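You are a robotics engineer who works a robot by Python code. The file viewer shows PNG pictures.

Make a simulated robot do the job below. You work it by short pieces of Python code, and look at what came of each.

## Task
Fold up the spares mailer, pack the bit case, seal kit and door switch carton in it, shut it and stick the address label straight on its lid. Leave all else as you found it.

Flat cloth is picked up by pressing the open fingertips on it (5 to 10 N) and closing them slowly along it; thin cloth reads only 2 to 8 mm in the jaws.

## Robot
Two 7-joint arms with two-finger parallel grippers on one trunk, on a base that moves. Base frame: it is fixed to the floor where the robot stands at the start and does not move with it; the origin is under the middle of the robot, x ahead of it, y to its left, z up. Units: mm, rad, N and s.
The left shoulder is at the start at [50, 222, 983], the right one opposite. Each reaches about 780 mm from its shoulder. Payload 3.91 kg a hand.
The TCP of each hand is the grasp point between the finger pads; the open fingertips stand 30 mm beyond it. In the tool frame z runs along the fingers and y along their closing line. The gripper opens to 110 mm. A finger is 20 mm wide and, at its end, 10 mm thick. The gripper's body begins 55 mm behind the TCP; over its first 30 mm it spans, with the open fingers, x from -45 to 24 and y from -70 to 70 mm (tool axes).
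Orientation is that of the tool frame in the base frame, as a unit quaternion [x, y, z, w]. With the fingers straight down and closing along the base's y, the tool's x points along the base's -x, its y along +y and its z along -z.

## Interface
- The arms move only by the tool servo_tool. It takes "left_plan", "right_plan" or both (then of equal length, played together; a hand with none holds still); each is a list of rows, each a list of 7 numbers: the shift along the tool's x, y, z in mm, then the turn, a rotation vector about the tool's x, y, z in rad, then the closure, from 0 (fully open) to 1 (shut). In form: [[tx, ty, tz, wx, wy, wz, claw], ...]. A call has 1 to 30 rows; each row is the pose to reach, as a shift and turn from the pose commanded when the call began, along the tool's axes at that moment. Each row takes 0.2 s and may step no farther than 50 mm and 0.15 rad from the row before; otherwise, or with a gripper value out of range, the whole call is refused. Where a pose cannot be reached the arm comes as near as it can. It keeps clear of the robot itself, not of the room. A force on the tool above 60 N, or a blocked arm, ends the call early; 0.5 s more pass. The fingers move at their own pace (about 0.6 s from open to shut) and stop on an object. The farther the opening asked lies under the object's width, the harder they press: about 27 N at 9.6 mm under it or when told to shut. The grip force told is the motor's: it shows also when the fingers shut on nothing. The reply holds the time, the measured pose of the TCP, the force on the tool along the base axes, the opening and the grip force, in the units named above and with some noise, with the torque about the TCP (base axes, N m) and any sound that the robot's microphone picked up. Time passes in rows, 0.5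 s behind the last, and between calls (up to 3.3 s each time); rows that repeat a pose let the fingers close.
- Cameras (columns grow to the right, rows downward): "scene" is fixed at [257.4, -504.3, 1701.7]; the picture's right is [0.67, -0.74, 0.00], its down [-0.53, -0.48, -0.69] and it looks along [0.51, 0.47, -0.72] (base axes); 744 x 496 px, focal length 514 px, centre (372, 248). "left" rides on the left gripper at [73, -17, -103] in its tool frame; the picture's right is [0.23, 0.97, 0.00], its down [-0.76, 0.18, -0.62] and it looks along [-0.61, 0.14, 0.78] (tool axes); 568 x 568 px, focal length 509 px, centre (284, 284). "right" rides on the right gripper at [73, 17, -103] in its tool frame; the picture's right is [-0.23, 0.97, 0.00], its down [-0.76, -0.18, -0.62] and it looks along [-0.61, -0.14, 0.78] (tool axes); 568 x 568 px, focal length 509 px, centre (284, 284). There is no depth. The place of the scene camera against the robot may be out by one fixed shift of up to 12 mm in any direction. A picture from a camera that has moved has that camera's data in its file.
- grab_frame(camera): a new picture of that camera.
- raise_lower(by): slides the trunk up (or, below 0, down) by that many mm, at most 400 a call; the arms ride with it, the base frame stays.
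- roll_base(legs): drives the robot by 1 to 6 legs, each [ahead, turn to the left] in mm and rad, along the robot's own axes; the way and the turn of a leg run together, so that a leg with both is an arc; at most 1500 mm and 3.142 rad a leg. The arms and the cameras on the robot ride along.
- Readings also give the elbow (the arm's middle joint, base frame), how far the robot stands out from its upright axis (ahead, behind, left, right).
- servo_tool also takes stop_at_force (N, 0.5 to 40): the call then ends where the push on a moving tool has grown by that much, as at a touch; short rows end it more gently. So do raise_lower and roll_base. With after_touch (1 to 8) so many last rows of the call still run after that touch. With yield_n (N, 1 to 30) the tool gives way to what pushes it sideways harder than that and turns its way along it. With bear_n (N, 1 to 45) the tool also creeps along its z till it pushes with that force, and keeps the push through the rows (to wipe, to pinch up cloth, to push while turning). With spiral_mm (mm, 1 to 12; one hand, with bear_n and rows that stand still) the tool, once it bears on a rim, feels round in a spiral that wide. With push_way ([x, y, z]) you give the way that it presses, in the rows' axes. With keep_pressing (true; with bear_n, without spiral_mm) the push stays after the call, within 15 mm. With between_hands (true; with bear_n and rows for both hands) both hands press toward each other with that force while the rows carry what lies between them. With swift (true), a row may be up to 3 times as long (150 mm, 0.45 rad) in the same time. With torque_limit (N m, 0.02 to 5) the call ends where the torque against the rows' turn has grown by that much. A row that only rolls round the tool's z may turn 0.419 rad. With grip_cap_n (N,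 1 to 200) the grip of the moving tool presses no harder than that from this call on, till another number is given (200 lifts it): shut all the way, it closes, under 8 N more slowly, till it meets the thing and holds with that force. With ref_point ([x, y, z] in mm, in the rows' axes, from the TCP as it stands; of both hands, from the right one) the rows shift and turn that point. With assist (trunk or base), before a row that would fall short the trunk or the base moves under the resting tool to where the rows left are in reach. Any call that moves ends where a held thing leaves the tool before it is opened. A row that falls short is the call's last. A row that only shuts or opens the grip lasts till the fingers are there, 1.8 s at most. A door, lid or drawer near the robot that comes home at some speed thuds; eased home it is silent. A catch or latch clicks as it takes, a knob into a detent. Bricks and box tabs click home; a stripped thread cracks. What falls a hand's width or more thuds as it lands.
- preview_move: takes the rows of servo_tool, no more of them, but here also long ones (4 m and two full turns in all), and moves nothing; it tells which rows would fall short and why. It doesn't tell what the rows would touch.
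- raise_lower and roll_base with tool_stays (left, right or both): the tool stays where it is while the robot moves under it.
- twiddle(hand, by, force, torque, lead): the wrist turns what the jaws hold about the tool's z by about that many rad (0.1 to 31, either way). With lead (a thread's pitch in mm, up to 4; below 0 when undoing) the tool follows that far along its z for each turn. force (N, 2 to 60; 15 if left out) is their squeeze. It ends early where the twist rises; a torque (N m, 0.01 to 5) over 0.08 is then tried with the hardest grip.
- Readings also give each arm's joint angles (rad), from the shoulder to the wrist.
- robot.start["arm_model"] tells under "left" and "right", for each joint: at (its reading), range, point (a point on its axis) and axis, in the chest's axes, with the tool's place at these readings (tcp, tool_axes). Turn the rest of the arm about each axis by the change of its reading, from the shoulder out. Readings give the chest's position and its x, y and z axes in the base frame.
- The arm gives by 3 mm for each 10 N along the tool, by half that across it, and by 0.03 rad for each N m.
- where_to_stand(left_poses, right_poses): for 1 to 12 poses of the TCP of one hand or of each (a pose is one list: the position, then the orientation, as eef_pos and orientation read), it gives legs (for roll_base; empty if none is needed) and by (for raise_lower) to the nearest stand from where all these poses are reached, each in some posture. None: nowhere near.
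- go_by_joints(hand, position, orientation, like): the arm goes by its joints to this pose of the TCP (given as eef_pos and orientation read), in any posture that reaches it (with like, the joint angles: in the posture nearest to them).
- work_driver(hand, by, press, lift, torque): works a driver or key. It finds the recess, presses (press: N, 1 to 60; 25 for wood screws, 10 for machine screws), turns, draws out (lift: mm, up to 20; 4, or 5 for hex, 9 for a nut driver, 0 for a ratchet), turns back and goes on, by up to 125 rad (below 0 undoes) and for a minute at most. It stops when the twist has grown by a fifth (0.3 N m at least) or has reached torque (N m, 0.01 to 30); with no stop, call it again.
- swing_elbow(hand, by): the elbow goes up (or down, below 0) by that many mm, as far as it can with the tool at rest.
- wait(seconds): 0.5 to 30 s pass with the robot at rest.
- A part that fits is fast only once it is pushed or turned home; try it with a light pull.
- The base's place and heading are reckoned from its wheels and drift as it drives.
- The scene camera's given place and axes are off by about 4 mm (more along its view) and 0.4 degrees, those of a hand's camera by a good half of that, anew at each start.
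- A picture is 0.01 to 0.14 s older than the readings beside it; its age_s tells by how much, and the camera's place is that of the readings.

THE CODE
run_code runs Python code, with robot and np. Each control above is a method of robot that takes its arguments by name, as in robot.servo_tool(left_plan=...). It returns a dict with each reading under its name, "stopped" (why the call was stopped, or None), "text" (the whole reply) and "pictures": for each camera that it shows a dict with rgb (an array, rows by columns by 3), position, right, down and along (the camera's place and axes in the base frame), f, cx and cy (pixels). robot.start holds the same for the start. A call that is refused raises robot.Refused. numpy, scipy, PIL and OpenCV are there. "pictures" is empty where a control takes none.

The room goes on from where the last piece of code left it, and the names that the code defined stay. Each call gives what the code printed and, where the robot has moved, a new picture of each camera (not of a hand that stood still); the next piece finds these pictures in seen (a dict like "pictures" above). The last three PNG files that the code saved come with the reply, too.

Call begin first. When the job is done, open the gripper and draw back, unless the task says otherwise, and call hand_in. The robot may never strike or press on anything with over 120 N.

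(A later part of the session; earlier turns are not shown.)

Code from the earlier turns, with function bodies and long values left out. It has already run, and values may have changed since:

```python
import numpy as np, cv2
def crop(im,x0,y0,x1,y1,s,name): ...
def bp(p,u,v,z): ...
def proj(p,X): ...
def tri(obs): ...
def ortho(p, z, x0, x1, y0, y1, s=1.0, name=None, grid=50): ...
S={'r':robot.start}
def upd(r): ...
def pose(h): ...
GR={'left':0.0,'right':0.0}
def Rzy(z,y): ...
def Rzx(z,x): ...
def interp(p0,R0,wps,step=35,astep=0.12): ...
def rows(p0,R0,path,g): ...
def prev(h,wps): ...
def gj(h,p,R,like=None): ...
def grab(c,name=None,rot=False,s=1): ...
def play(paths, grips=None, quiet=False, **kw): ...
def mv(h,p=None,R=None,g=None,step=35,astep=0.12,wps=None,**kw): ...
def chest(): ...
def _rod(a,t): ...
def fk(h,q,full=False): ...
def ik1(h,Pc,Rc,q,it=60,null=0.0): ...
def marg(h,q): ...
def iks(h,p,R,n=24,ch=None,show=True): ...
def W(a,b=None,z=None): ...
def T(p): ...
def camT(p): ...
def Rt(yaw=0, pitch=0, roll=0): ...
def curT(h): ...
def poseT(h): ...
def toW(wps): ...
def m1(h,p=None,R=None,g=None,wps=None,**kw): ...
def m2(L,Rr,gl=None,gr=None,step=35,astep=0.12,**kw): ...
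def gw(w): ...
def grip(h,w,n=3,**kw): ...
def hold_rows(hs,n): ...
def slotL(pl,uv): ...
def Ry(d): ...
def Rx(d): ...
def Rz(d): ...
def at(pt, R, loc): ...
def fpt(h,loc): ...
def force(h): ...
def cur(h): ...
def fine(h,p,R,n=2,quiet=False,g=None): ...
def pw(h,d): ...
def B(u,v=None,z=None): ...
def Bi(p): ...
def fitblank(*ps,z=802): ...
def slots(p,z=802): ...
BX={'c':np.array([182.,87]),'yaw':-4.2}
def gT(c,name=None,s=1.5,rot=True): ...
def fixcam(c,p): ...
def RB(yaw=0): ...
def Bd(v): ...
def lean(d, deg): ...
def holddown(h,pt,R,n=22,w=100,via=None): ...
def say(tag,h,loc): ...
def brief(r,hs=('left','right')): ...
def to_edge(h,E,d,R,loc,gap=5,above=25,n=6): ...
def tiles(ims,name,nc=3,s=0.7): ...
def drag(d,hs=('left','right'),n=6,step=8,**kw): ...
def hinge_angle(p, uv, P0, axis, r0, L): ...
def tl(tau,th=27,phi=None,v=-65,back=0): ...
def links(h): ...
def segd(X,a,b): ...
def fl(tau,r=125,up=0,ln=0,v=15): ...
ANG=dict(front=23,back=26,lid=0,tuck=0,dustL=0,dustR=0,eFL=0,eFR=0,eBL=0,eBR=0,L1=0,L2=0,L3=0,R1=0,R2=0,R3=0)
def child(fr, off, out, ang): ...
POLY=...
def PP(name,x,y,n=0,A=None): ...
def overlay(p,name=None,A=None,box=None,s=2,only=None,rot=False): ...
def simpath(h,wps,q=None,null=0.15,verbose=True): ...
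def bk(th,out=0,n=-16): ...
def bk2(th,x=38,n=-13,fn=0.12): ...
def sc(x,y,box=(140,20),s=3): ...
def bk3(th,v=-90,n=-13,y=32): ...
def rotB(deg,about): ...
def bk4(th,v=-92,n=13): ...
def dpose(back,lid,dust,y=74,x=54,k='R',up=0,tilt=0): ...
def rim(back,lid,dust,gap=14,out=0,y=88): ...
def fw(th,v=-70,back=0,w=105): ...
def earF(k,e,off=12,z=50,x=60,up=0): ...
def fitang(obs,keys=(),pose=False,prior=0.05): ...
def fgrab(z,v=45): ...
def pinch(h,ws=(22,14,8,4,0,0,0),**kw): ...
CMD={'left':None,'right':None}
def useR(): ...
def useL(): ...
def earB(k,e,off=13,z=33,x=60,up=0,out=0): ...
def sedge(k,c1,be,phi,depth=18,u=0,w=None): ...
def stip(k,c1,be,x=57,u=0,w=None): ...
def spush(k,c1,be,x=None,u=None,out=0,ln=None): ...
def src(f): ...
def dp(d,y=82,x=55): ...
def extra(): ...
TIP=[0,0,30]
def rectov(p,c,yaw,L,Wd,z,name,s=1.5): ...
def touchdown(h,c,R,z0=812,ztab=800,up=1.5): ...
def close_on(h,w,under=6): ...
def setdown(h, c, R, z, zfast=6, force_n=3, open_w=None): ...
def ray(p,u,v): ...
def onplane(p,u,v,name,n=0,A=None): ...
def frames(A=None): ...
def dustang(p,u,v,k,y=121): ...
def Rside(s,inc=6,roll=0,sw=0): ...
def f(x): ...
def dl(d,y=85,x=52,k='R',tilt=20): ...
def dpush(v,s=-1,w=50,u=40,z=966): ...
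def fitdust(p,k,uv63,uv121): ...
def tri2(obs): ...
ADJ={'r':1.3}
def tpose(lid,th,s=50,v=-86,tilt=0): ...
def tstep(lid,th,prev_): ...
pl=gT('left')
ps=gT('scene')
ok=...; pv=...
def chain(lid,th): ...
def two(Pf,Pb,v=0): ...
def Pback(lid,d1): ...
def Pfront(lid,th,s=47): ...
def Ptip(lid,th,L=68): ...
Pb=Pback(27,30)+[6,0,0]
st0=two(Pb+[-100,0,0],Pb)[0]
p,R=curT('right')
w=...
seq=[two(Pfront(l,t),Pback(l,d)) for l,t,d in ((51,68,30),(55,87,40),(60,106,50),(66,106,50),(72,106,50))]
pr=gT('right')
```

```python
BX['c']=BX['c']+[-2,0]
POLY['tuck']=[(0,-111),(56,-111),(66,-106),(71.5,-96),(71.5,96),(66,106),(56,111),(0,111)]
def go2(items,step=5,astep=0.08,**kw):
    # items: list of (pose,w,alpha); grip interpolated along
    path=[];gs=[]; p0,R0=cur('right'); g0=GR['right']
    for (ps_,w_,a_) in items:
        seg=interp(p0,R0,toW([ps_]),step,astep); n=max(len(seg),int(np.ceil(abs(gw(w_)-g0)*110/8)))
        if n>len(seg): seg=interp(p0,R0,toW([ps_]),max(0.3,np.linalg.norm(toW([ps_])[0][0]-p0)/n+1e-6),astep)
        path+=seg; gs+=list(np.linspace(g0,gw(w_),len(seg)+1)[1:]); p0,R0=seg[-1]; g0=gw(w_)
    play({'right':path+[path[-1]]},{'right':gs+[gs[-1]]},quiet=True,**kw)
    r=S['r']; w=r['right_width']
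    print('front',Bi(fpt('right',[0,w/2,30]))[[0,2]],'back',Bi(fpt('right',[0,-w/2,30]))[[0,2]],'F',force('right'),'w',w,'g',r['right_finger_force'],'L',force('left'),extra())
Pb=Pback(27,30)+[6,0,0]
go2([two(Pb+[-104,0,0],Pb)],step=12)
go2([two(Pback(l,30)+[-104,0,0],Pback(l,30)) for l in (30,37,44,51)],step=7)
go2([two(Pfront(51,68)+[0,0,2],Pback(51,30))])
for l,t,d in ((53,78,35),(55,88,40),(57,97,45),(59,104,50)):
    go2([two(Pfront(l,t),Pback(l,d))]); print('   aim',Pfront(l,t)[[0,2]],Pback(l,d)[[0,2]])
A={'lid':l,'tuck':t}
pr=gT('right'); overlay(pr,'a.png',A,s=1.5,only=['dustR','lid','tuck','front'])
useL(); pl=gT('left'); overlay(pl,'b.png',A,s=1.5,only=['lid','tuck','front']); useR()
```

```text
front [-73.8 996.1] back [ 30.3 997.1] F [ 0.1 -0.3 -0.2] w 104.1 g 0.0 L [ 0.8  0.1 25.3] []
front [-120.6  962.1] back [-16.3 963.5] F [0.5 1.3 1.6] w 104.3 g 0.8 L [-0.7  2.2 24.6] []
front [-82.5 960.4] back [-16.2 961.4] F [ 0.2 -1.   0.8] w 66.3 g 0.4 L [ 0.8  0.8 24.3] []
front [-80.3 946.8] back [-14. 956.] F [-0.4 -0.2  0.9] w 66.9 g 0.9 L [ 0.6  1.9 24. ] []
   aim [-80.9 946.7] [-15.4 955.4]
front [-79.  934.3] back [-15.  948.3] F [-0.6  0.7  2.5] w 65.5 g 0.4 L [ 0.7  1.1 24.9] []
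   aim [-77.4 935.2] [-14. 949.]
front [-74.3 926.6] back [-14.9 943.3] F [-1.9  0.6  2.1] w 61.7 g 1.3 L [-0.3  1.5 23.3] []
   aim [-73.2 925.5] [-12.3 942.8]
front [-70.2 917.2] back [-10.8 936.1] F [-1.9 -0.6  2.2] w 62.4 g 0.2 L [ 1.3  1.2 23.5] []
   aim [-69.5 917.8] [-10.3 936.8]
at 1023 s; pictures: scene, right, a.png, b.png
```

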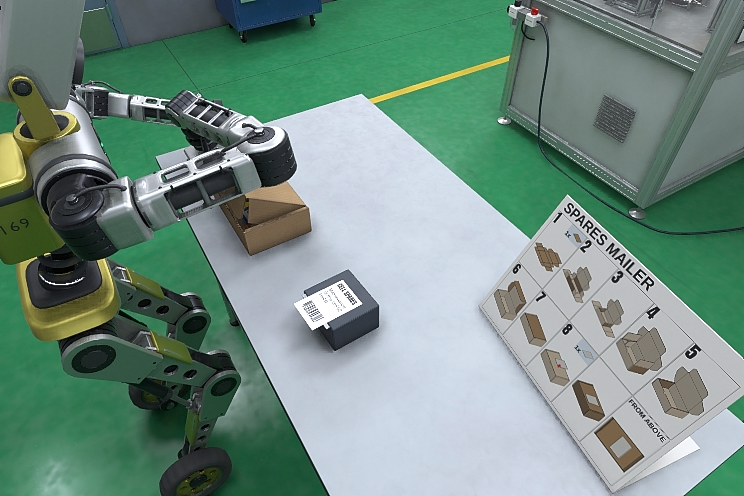

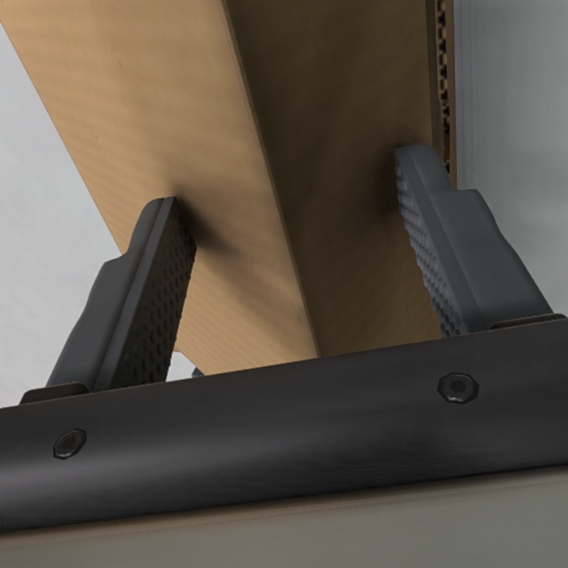

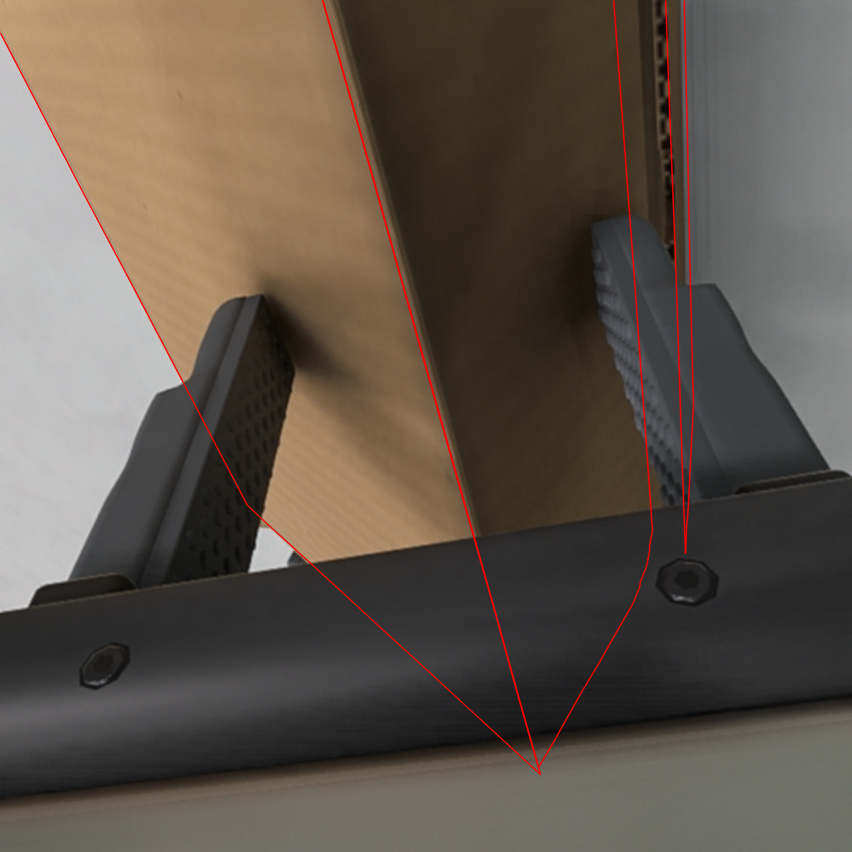

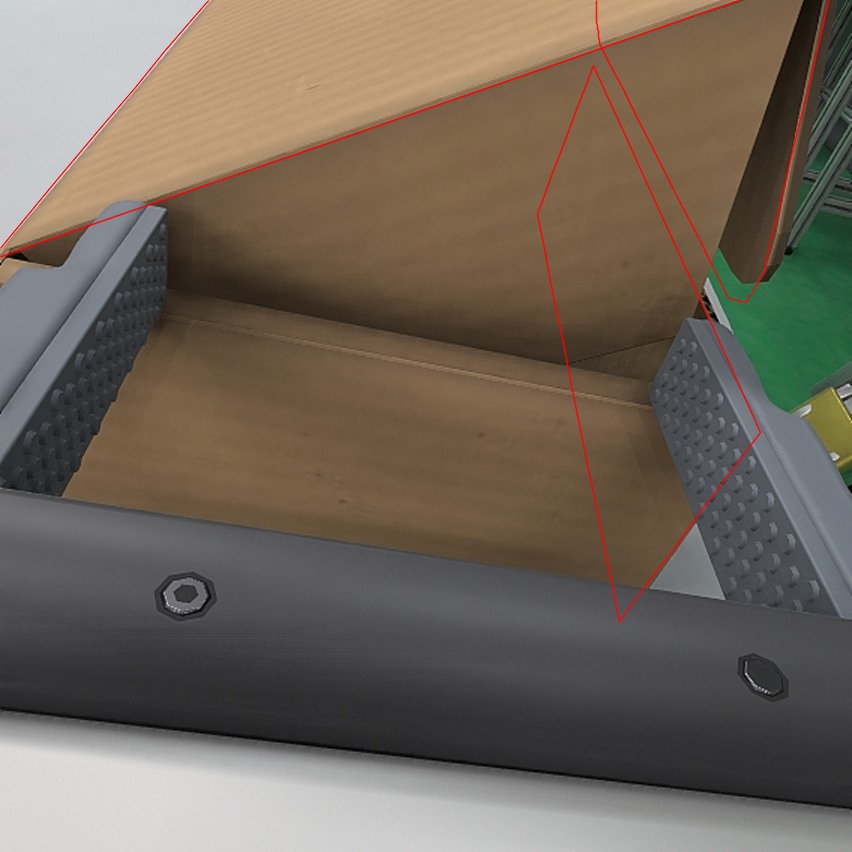

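```python
for l,t,d in ((60,107,50),(62,109,50)):
    go2([two(Pfront(l,t),Pback(l,d))],step=3); print('   aim',Pfront(l,t)[[0,2]],Pback(l,d)[[0,2]],Ptip(l,t,71.5))
A={'lid':l,'tuck':t}
pr=gT('right'); overlay(pr,'a.png',A,s=3,box=(320,0,568,250),only=['dustR','lid','tuck','front'])
useL(); pl=gT('left'); overlay(pl,'b.png',A,s=3,box=(340,60,568,320),only=['lid','tuck','front']); useR()
ps=gT('scene'); crop(ps['rgb'],200,160,330,270,7,'c.png')
```

```text
front [-68.  914.8] back [-11.6 935.7] F [-2.8 -0.1  2.8] w 60.1 g 1.0 L [ 0.9  0.1 23.7] []
   aim [-67.8 914.4] [-11.3 935.2] [-72.3   0.  890.3]
front [-68.1 909.4] back [-15.8 931.9] F [-2.6 -0.3  2.8] w 56.9 g 1.7 L [ 0.6  1.  24.2] []
   aim [-67.4 908.8] [-13.3 931.9] [-70.2   0.  884.4]
at 1025 s; pictures: scene, right, a.png, b.png, c.png
```

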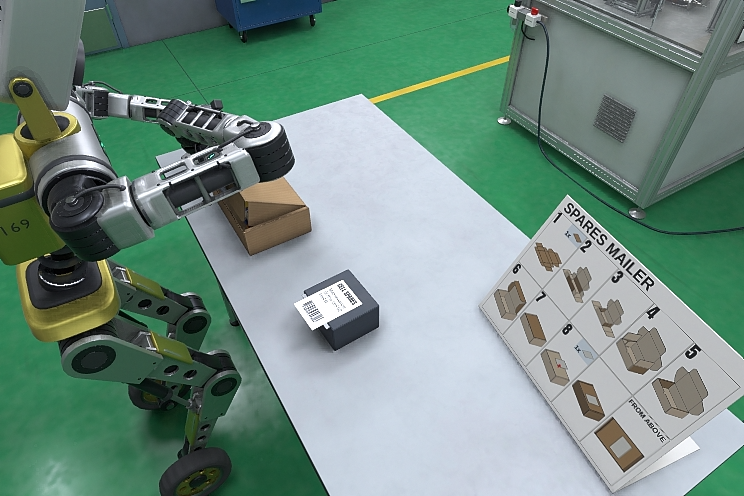

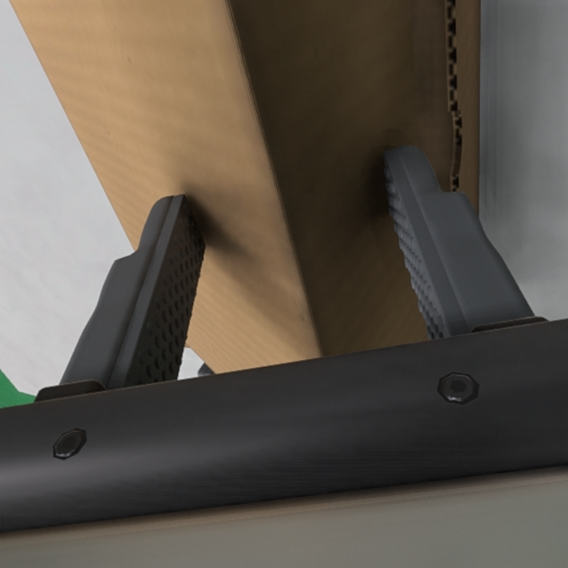

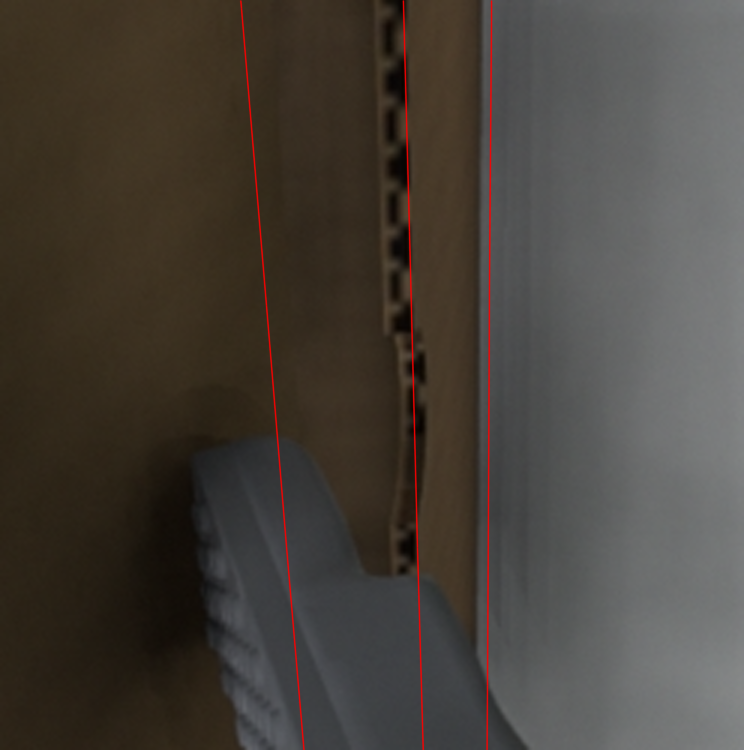

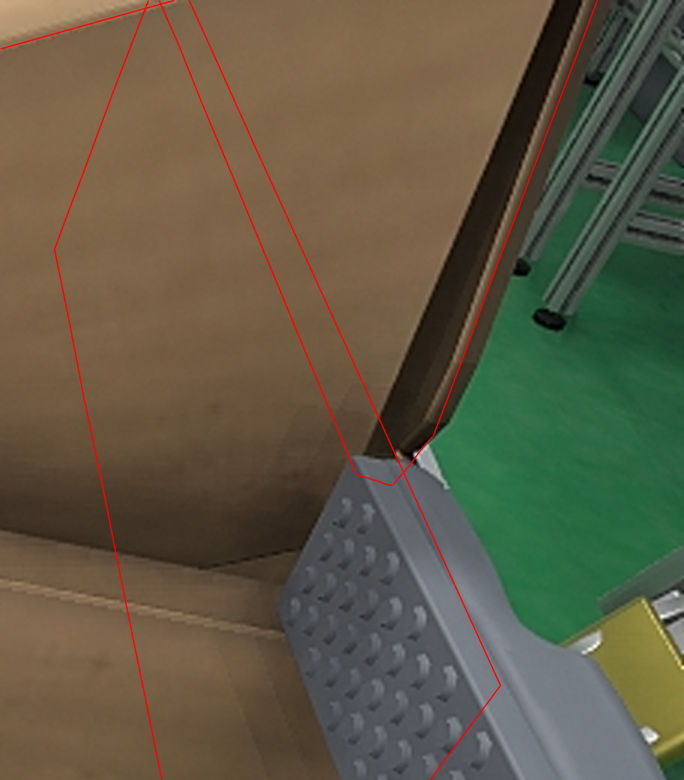

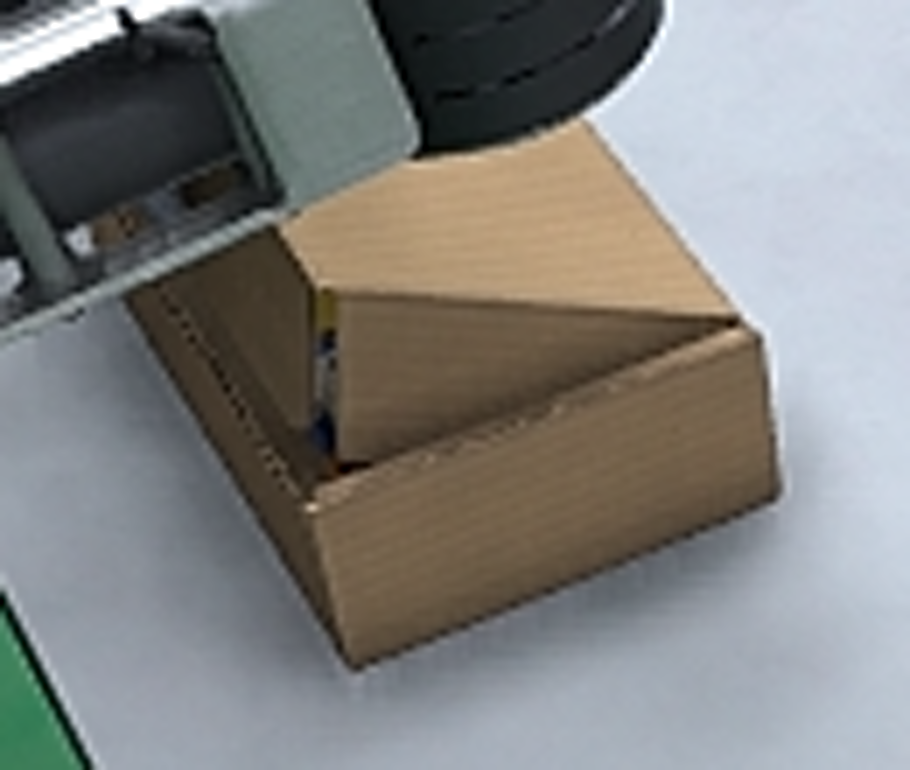

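```python
for l,t,d in ((64,108.5,50),(66.5,108,50),(69,107,50),(71,106,50)):
    go2([two(Pfront(l,t),Pback(l,d))],step=3); print('   aim',Pfront(l,t)[[0,2]],Pback(l,d)[[0,2]],Ptip(l,t,71.5))
    if np.linalg.norm(force('right'))>8: break
A={'lid':l,'tuck':t}
pr=gT('right'); overlay(pr,'a.png',A,s=3,box=(320,0,568,250),only=['dustR','lid','tuck','front'])
ps=gT('scene'); crop(ps['rgb'],200,160,330,270,7,'c.png')
```

```text
front [-68.3 905.3] back [-16.2 930.1] F [-2.  -0.2  2.1] w 57.6 g 2.4 L [ 0.9  0.7 24.4] []
   aim [-68.8 903.7] [-15.1 928.6] [-70.9   0.  879.2]
front [-69.9 897. ] back [-16.8 924.5] F [-0.4  0.1  1.6] w 59.8 g 2.1 L [-0.3  0.4 24.4] []
   aim [-70.2 897.1] [-17.3 924.3] [-71.5   0.  872.6]
front [-72.9 890.8] back [-20.9 920. ] F [-1.1 -0.4  2.1] w 59.6 g 1.9 L [ 0.8  1.9 23.9] []
   aim [-71.7 890.6] [-19.2 919.9] [-72.4   0.  866. ]
front [-73.8 883.4] back [-21.4 914.7] F [-1.6  1.   0.7] w 61.0 g 2.1 L [-0.9  0.1 24.6] []
   aim [-72.9 885.3] [-20.6 916.4] [-73.1   0.  860.7]
at 1029 s; pictures: scene, right, a.png, c.png
```

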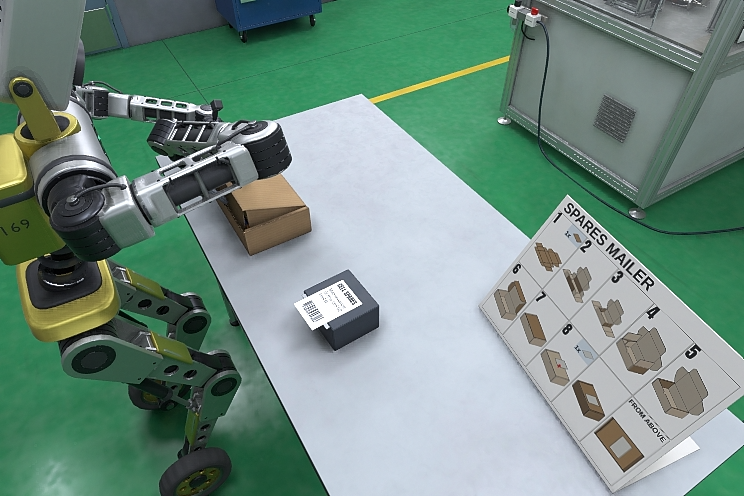

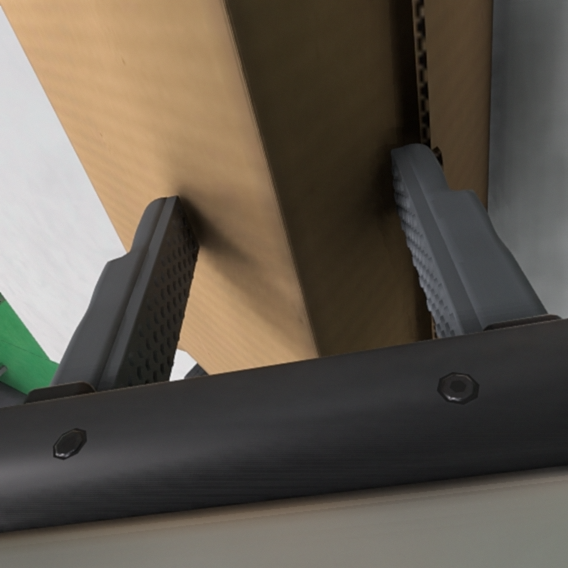

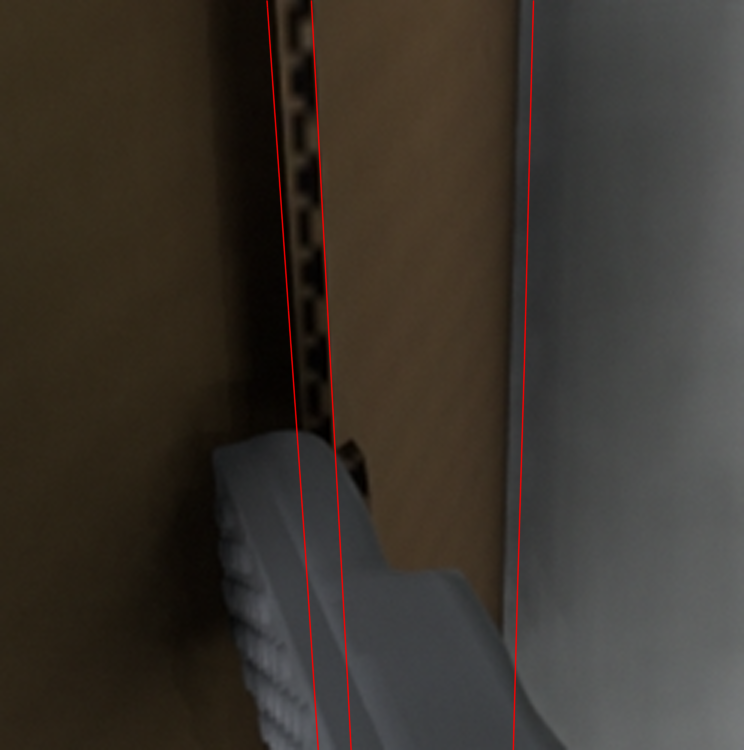

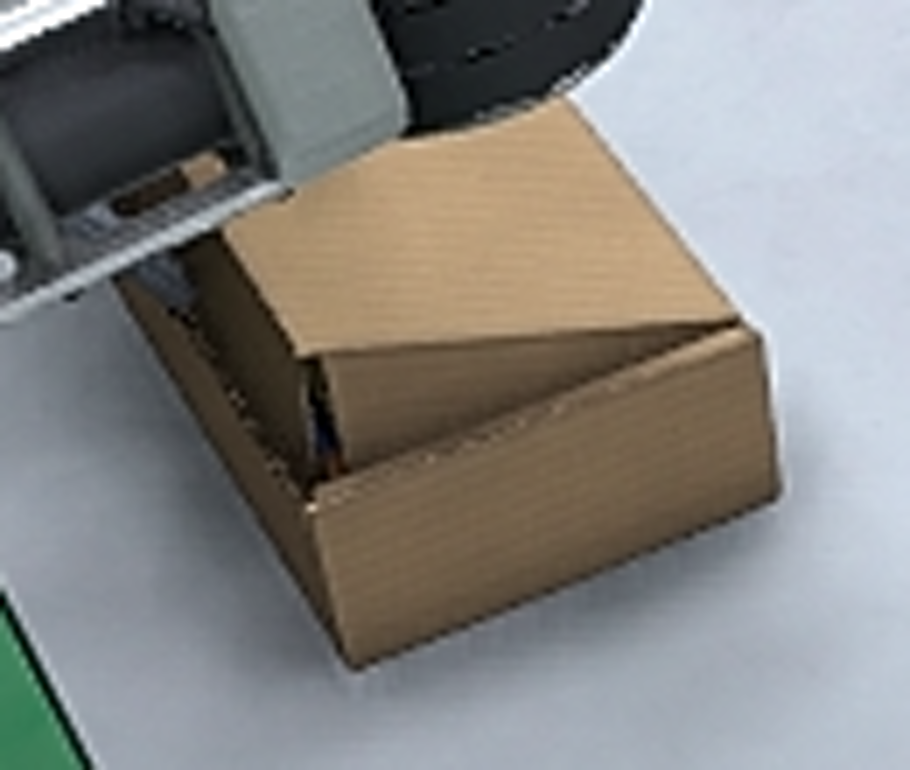

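```python
Pb=Pback(71,50)
def fr(Pb,w,a): return Pb-w*np.array([np.cos(np.radians(a)),0,np.sin(np.radians(a))])
go2([two(fr(Pb,70,23),Pb),two(fr(Pb,84,14),Pb),two(fr(Pb,90,8),Pb)],step=4)
for l,d in ((75,45),(80,40),(84,35),(87,30),(89,28),(91,28),(92.5,28)):
    Pb=Pback(l,d); go2([two(fr(Pb,90,8),Pb)],step=4); print('   aim',l,Pb[[0,2]])
    if np.linalg.norm(force('right'))>12: break
pr=gT('right'); overlay(pr,'a.png',{'lid':91,'tuck':90},s=1.3,only=['lid','front'])
ps=gT('scene'); crop(ps['rgb'],200,160,330,270,7,'c.png')
gT('left','b.png',s=1.3,rot=False);
```

```text
front [-109.5  902.8] back [-19.9 916.1] F [1.7 0.1 1.8] w 90.6 g 1.0 L [-0.2  1.5 25. ] []
front [-116.2  897. ] back [-26.6 910.5] F [ 1.3 -0.5  2.9] w 90.6 g 1.0 L [ 0.5  1.9 24. ] []
   aim 75 [-27.9 910.5]
front [-123.1  888.4] back [-33.4 901.8] F [1.3 0.8 1. ] w 90.6 g 1.2 L [ 0.6  0.3 24.9] []
   aim 80 [-35.3 901.8]
front [-130.6  880.1] back [-41.4 893.4] F [-0.3  0.4  1.5] w 90.2 g 0.0 L [ 1.6 -0.9 24.2] []
   aim 84 [-41.6 894.2]
front [-137.3  873.5] back [-48.1 886.7] F [-0.3 -0.8  2.1] w 90.2 g 0.1 L [ 1.1  0.9 24.6] []
   aim 87 [-47.3 888. ]
front [-138.   871.8] back [-48.7 885.1] F [ 1.  -0.1  1.1] w 90.3 g 0.1 L [-0.2  0.6 24.6] []
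   aim 89 [-49.6 883.6]
front [-138.3  865.1] back [-49.1 878.3] F [ 0.6 -1.   1.5] w 90.2 g 0.1 L [ 0.5  0.1 24.5] []
   aim 91 [-49.8 879. ]
front [-138.3  863.4] back [-49.1 876.9] F [ 0.2 -0.9  4.2] w 90.2 g 0.0 L [ 1.4  0.1 23.7] []
   aim 92.5 [-49.8 875.5]
at 1037 s; pictures: scene, right, a.png, c.png, b.png
```

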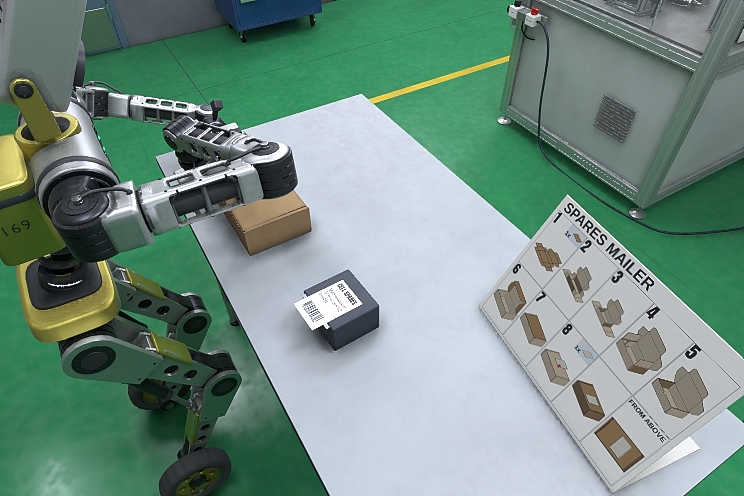

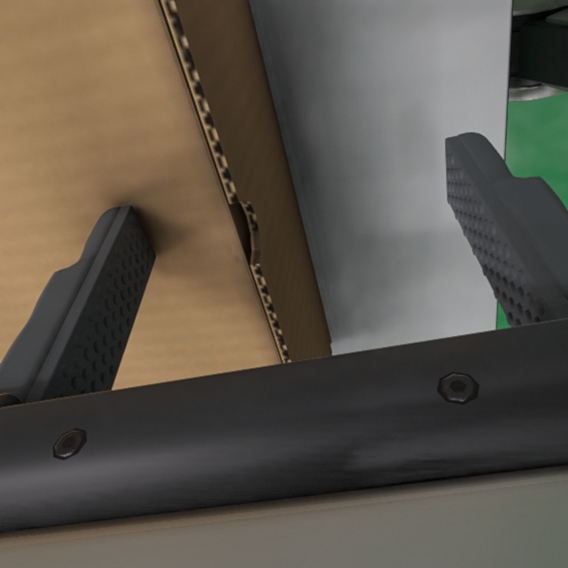

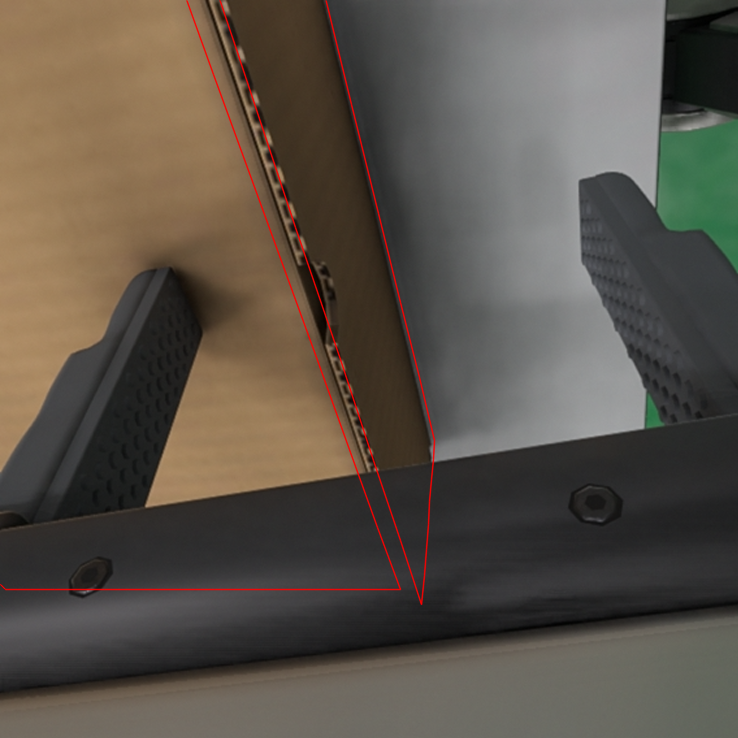

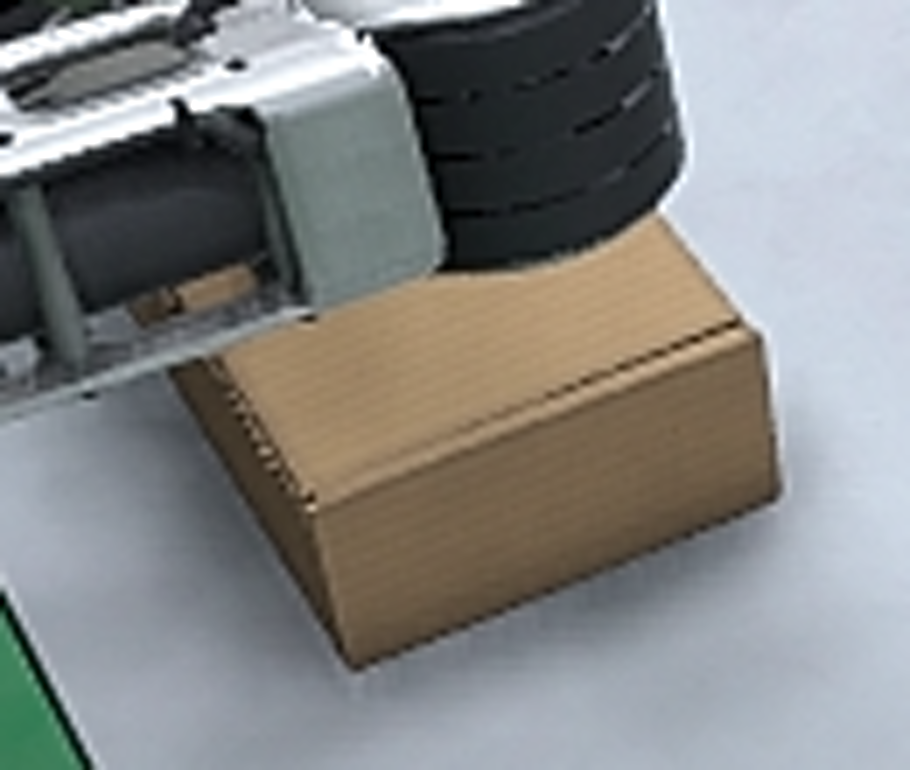

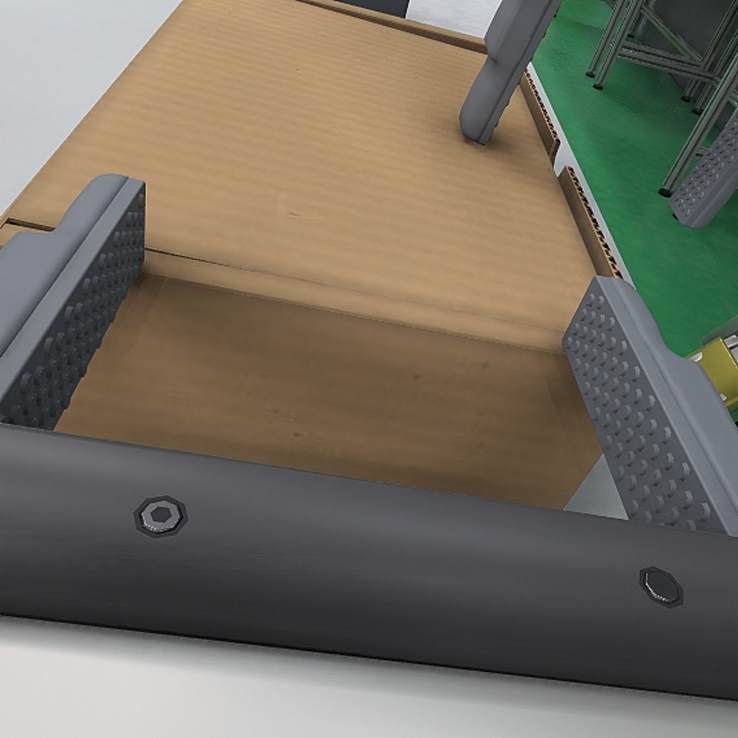

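```python
upd(robot.wait(seconds=3)); print(force('right'))
for z in (880,884,890,900,925):
    Pb=np.array([-49.5,0,z]); go2([two(fr(Pb,90,8),Pb)],step=3 if z<900 else 8)
upd(robot.wait(seconds=4))
ps=gT('scene'); crop(ps['rgb'],200,160,330,270,7,'c.png')
useL(); pl=gT('left'); overlay(pl,'b.png',{'lid':91,'tuck':90},s=1.5,only=['lid','front']); useR()
pr=gT('right'); overlay(pr,'a.png',{'lid':91,'tuck':90},s=1.3,only=['lid','front'])
```

```text
[ 0.  -1.1  4.4]
front [-139.9  866.1] back [-50.8 879.3] F [ 0.7 -0.5  0.1] w 90.1 g 0.0 L [ 0.5  1.5 25.5] []
front [-138.8  870.8] back [-49.7 883.7] F [0.3 0.4 0.3] w 90.1 g 0.1 L [ 0.2  0.9 25.1] []
front [-138.   875.7] back [-48.9 888.9] F [-0.7  0.3  0.4] w 90.1 g 0.2 L [ 0.6  0.5 23.7] []
front [-138.4  885.8] back [-49.3 899. ] F [ 0.8 -0.3  0.2] w 90.1 g 0.0 L [ 0.1  0.9 25.2] []
front [-136.9  910.8] back [-47.7 924. ] F [ 0.1 -0.4  0.5] w 90.1 g 0.1 L [ 0.3  0.3 25.1] []
at 1048 s; pictures: scene, right, c.png, b.png, a.png
```

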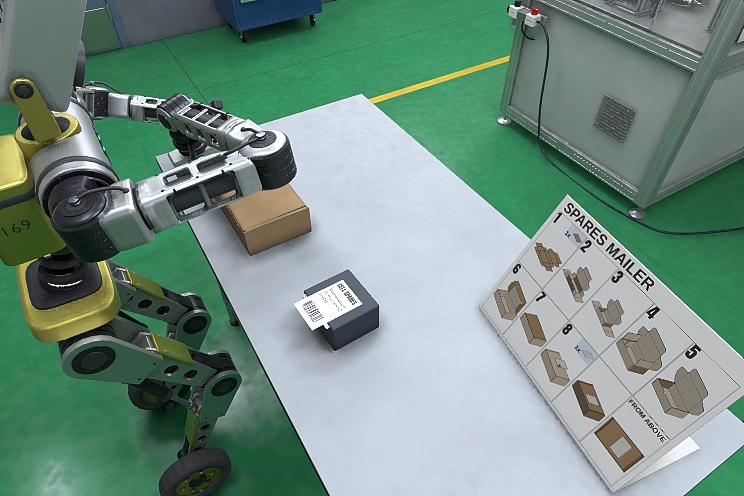

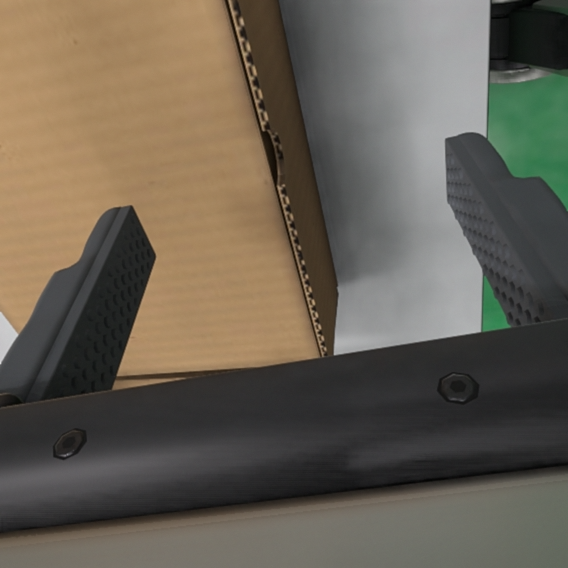

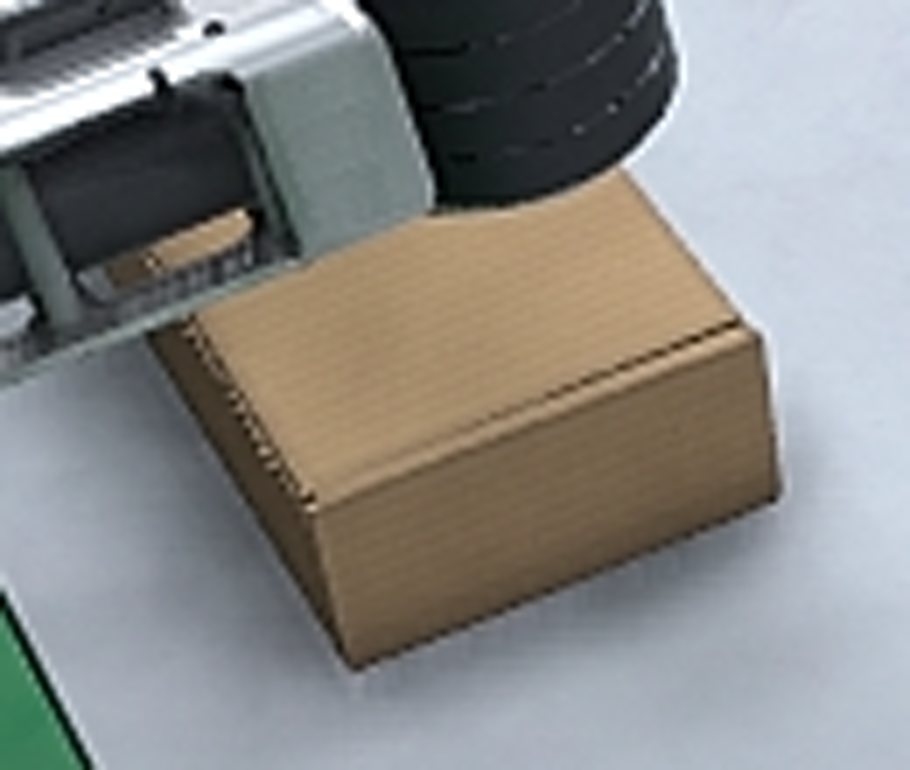

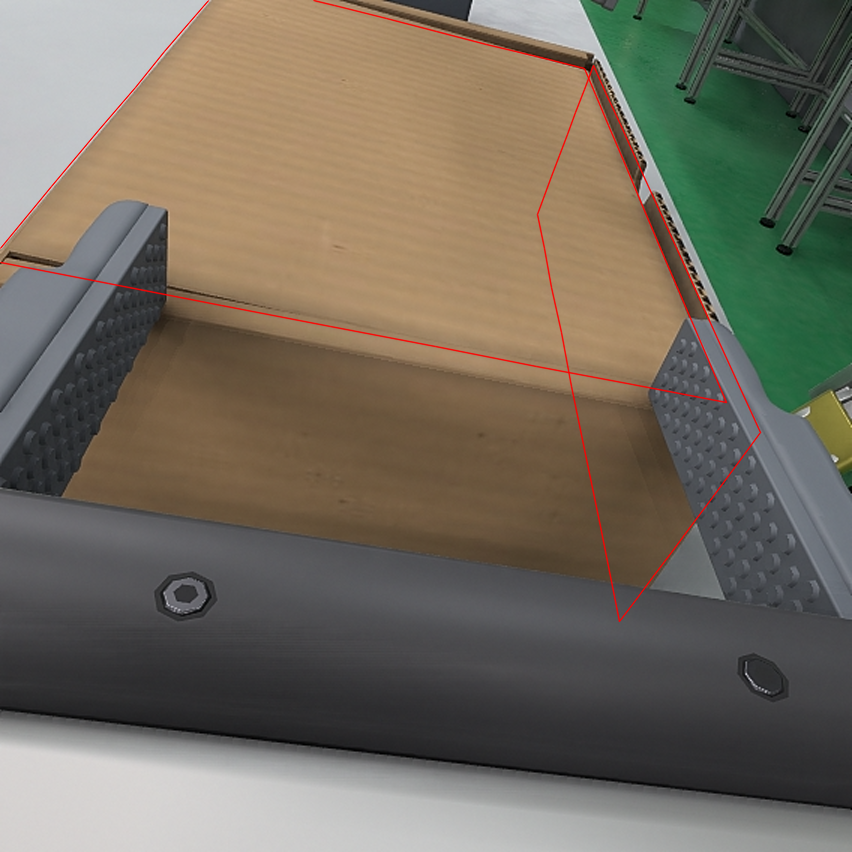

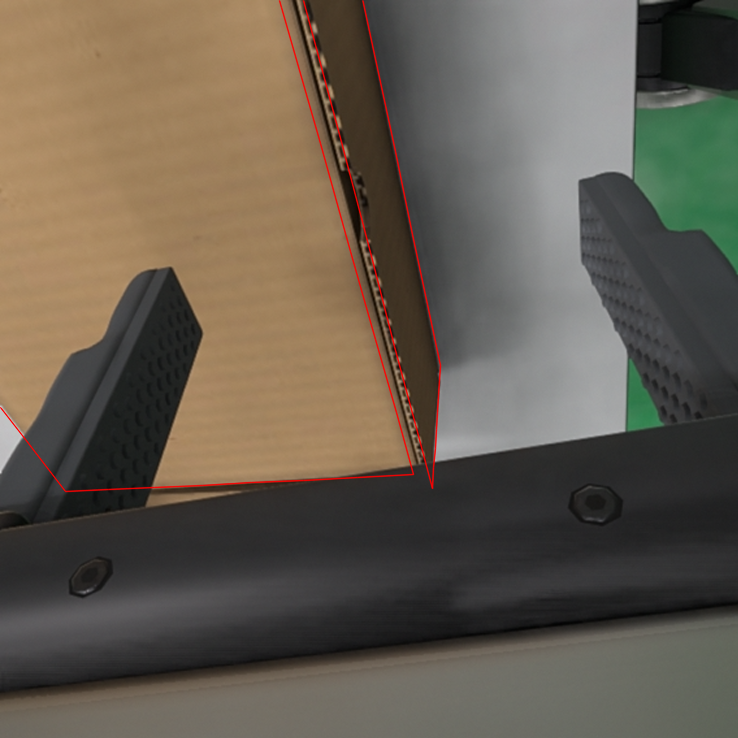

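```python
ANG.update({'lid':92,'tuck':88,'dustL':95,'dustR':95})
useL(); CMD['left']=None
p,R=curT('left'); m1('left',wps=[(p+[0,0,10],R),(p+Bd([0,40,0])+[0,0,35],R)],step=8,quiet=True)
Lw=[at(B(-5,190,960),Rside(1,35,0),TIP),at(B(-5,170,1000),Rside(1,70,0),TIP)]
useR()
Rw=[at(B(-30,-100,980),RB(70),TIP),at([130,-320,975],Rt(0),TIP)]
simpath('left',Lw); simpath('right',Rw)
m1('right',wps=Rw,g=gw(110),step=25)
pr=gT('right'); ortho(pr,882,60,260,-420,-220,s=4.5,name='a.png',grid=20);
```

```text
sim left err 0.0 margin 0.34 [1.3, 1.07, -0.98, 2.01, 1.81, -1.66, 2.52] elbowB [-185.7  448.5 1101.5]
sim right err 0.0 margin 0.29 [1.99, 1.46, -1.8, 2.05, 1.7, -1.72, 0.6] elbowB [-284.6 -543.  1150.6]
right p [ 128.  -318.3 1007.6] tipB [ -40.2 -397.5  977.6] z [0.0, -0.0, -1.0] y [0.0, 1.0, -0.0] F [0.6 0.9 0.1] w 110.0 g 0.1 q [1.7, 1.5, -1.5, 2.1, 1.7, -1.8, 0.6]
['stops so far: 1, the hardest at 78 N']
at 1054 s; pictures: scene, right, left, a.png
```

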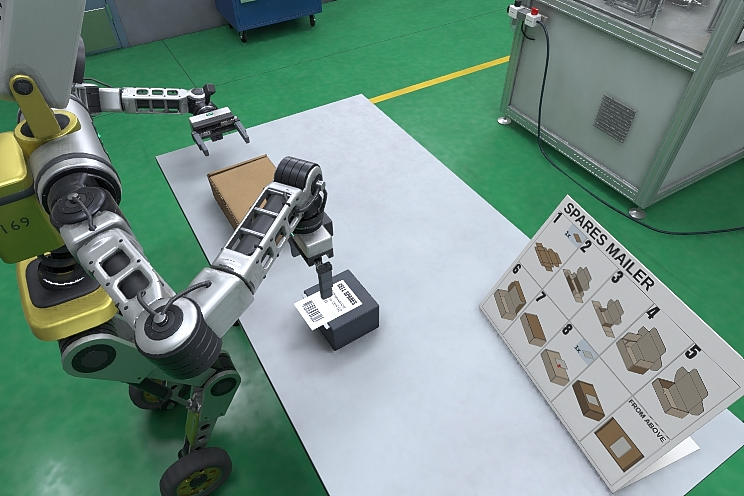

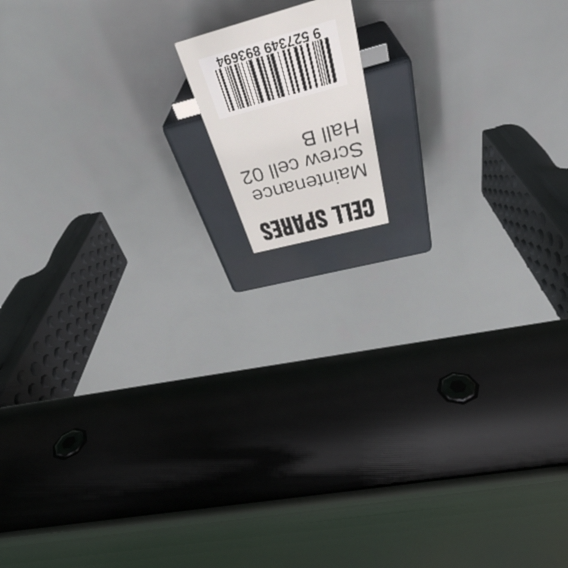

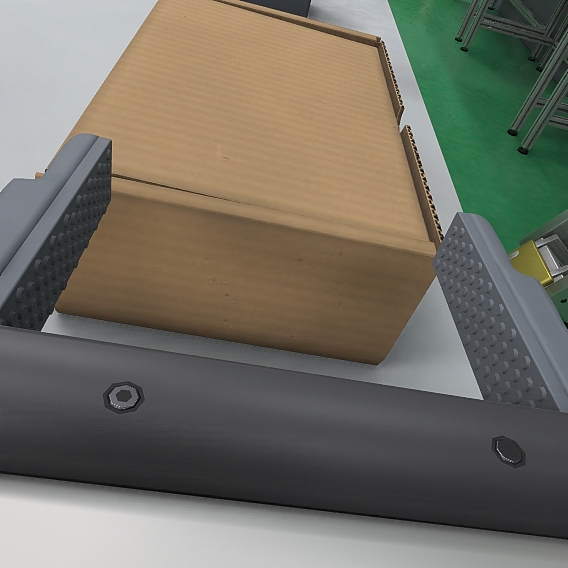

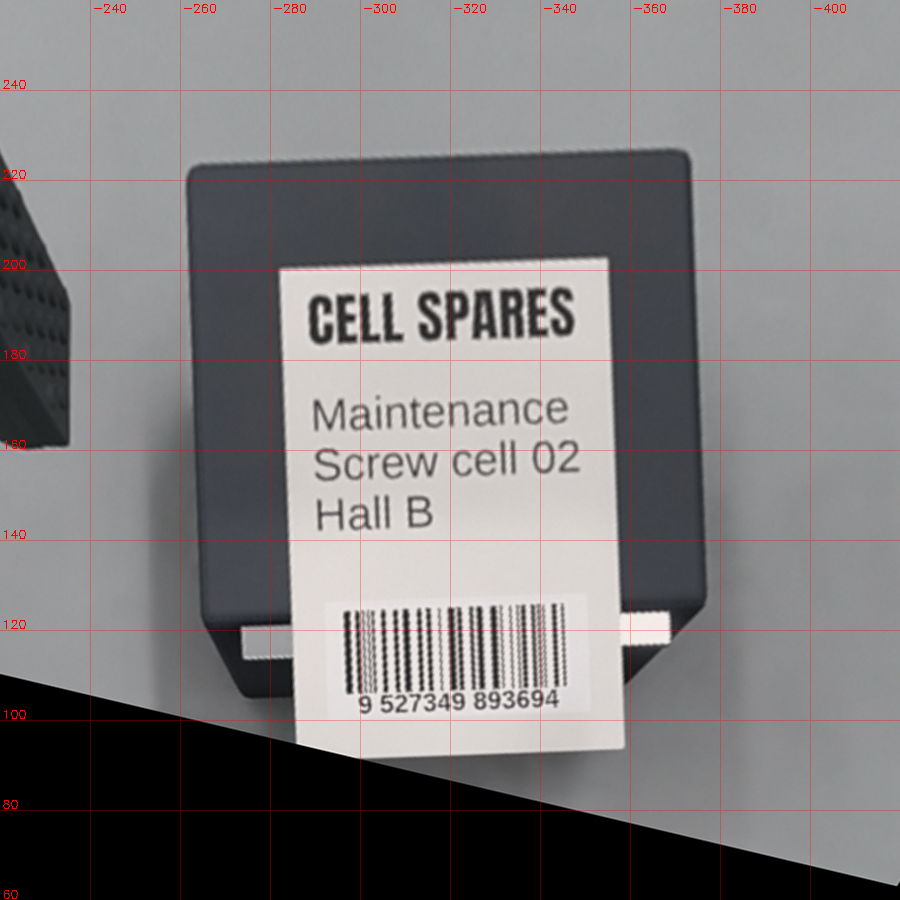

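```python
pl0=pr
r=upd(robot.roll_base(legs=[[-130,0]])); CMD['left']=None; CMD['right']=None; brief(r)
print(r['robot x, y, heading'],T(r['chest position']))
def Rfront(yaw=0,inc=0,cam=1):
    # tool along +a (turned by yaw), inclined down by inc, closing vertically; cam=+1: camera to the left
    y=np.radians(yaw); z=np.array([np.cos(y)*np.cos(np.radians(inc)),np.sin(y)*np.cos(np.radians(inc)),-np.sin(np.radians(inc))])
    return Rzx(z,cam*np.array([-np.sin(y),np.cos(y),0]))
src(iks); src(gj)
```

```text
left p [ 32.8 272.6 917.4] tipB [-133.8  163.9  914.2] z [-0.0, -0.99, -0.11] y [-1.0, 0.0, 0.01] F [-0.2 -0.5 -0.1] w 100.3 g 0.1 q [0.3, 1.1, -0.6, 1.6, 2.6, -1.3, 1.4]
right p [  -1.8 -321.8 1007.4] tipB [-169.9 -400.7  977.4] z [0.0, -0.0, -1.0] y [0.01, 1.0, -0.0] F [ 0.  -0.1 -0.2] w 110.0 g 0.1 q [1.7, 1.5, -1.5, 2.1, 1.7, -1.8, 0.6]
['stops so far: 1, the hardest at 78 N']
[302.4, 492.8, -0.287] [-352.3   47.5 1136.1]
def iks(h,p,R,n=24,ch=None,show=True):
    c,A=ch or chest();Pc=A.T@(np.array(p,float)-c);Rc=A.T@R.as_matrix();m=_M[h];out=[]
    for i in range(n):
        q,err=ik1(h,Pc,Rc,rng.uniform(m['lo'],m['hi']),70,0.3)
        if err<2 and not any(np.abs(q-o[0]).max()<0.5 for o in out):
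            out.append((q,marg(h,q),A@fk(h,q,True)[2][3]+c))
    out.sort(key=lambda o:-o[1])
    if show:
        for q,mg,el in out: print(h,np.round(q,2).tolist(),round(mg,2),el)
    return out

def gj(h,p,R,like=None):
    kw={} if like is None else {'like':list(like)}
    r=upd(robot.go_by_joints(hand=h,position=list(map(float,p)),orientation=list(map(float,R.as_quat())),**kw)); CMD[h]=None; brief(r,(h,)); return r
at 1056 s; pictures: scene, right, left
```

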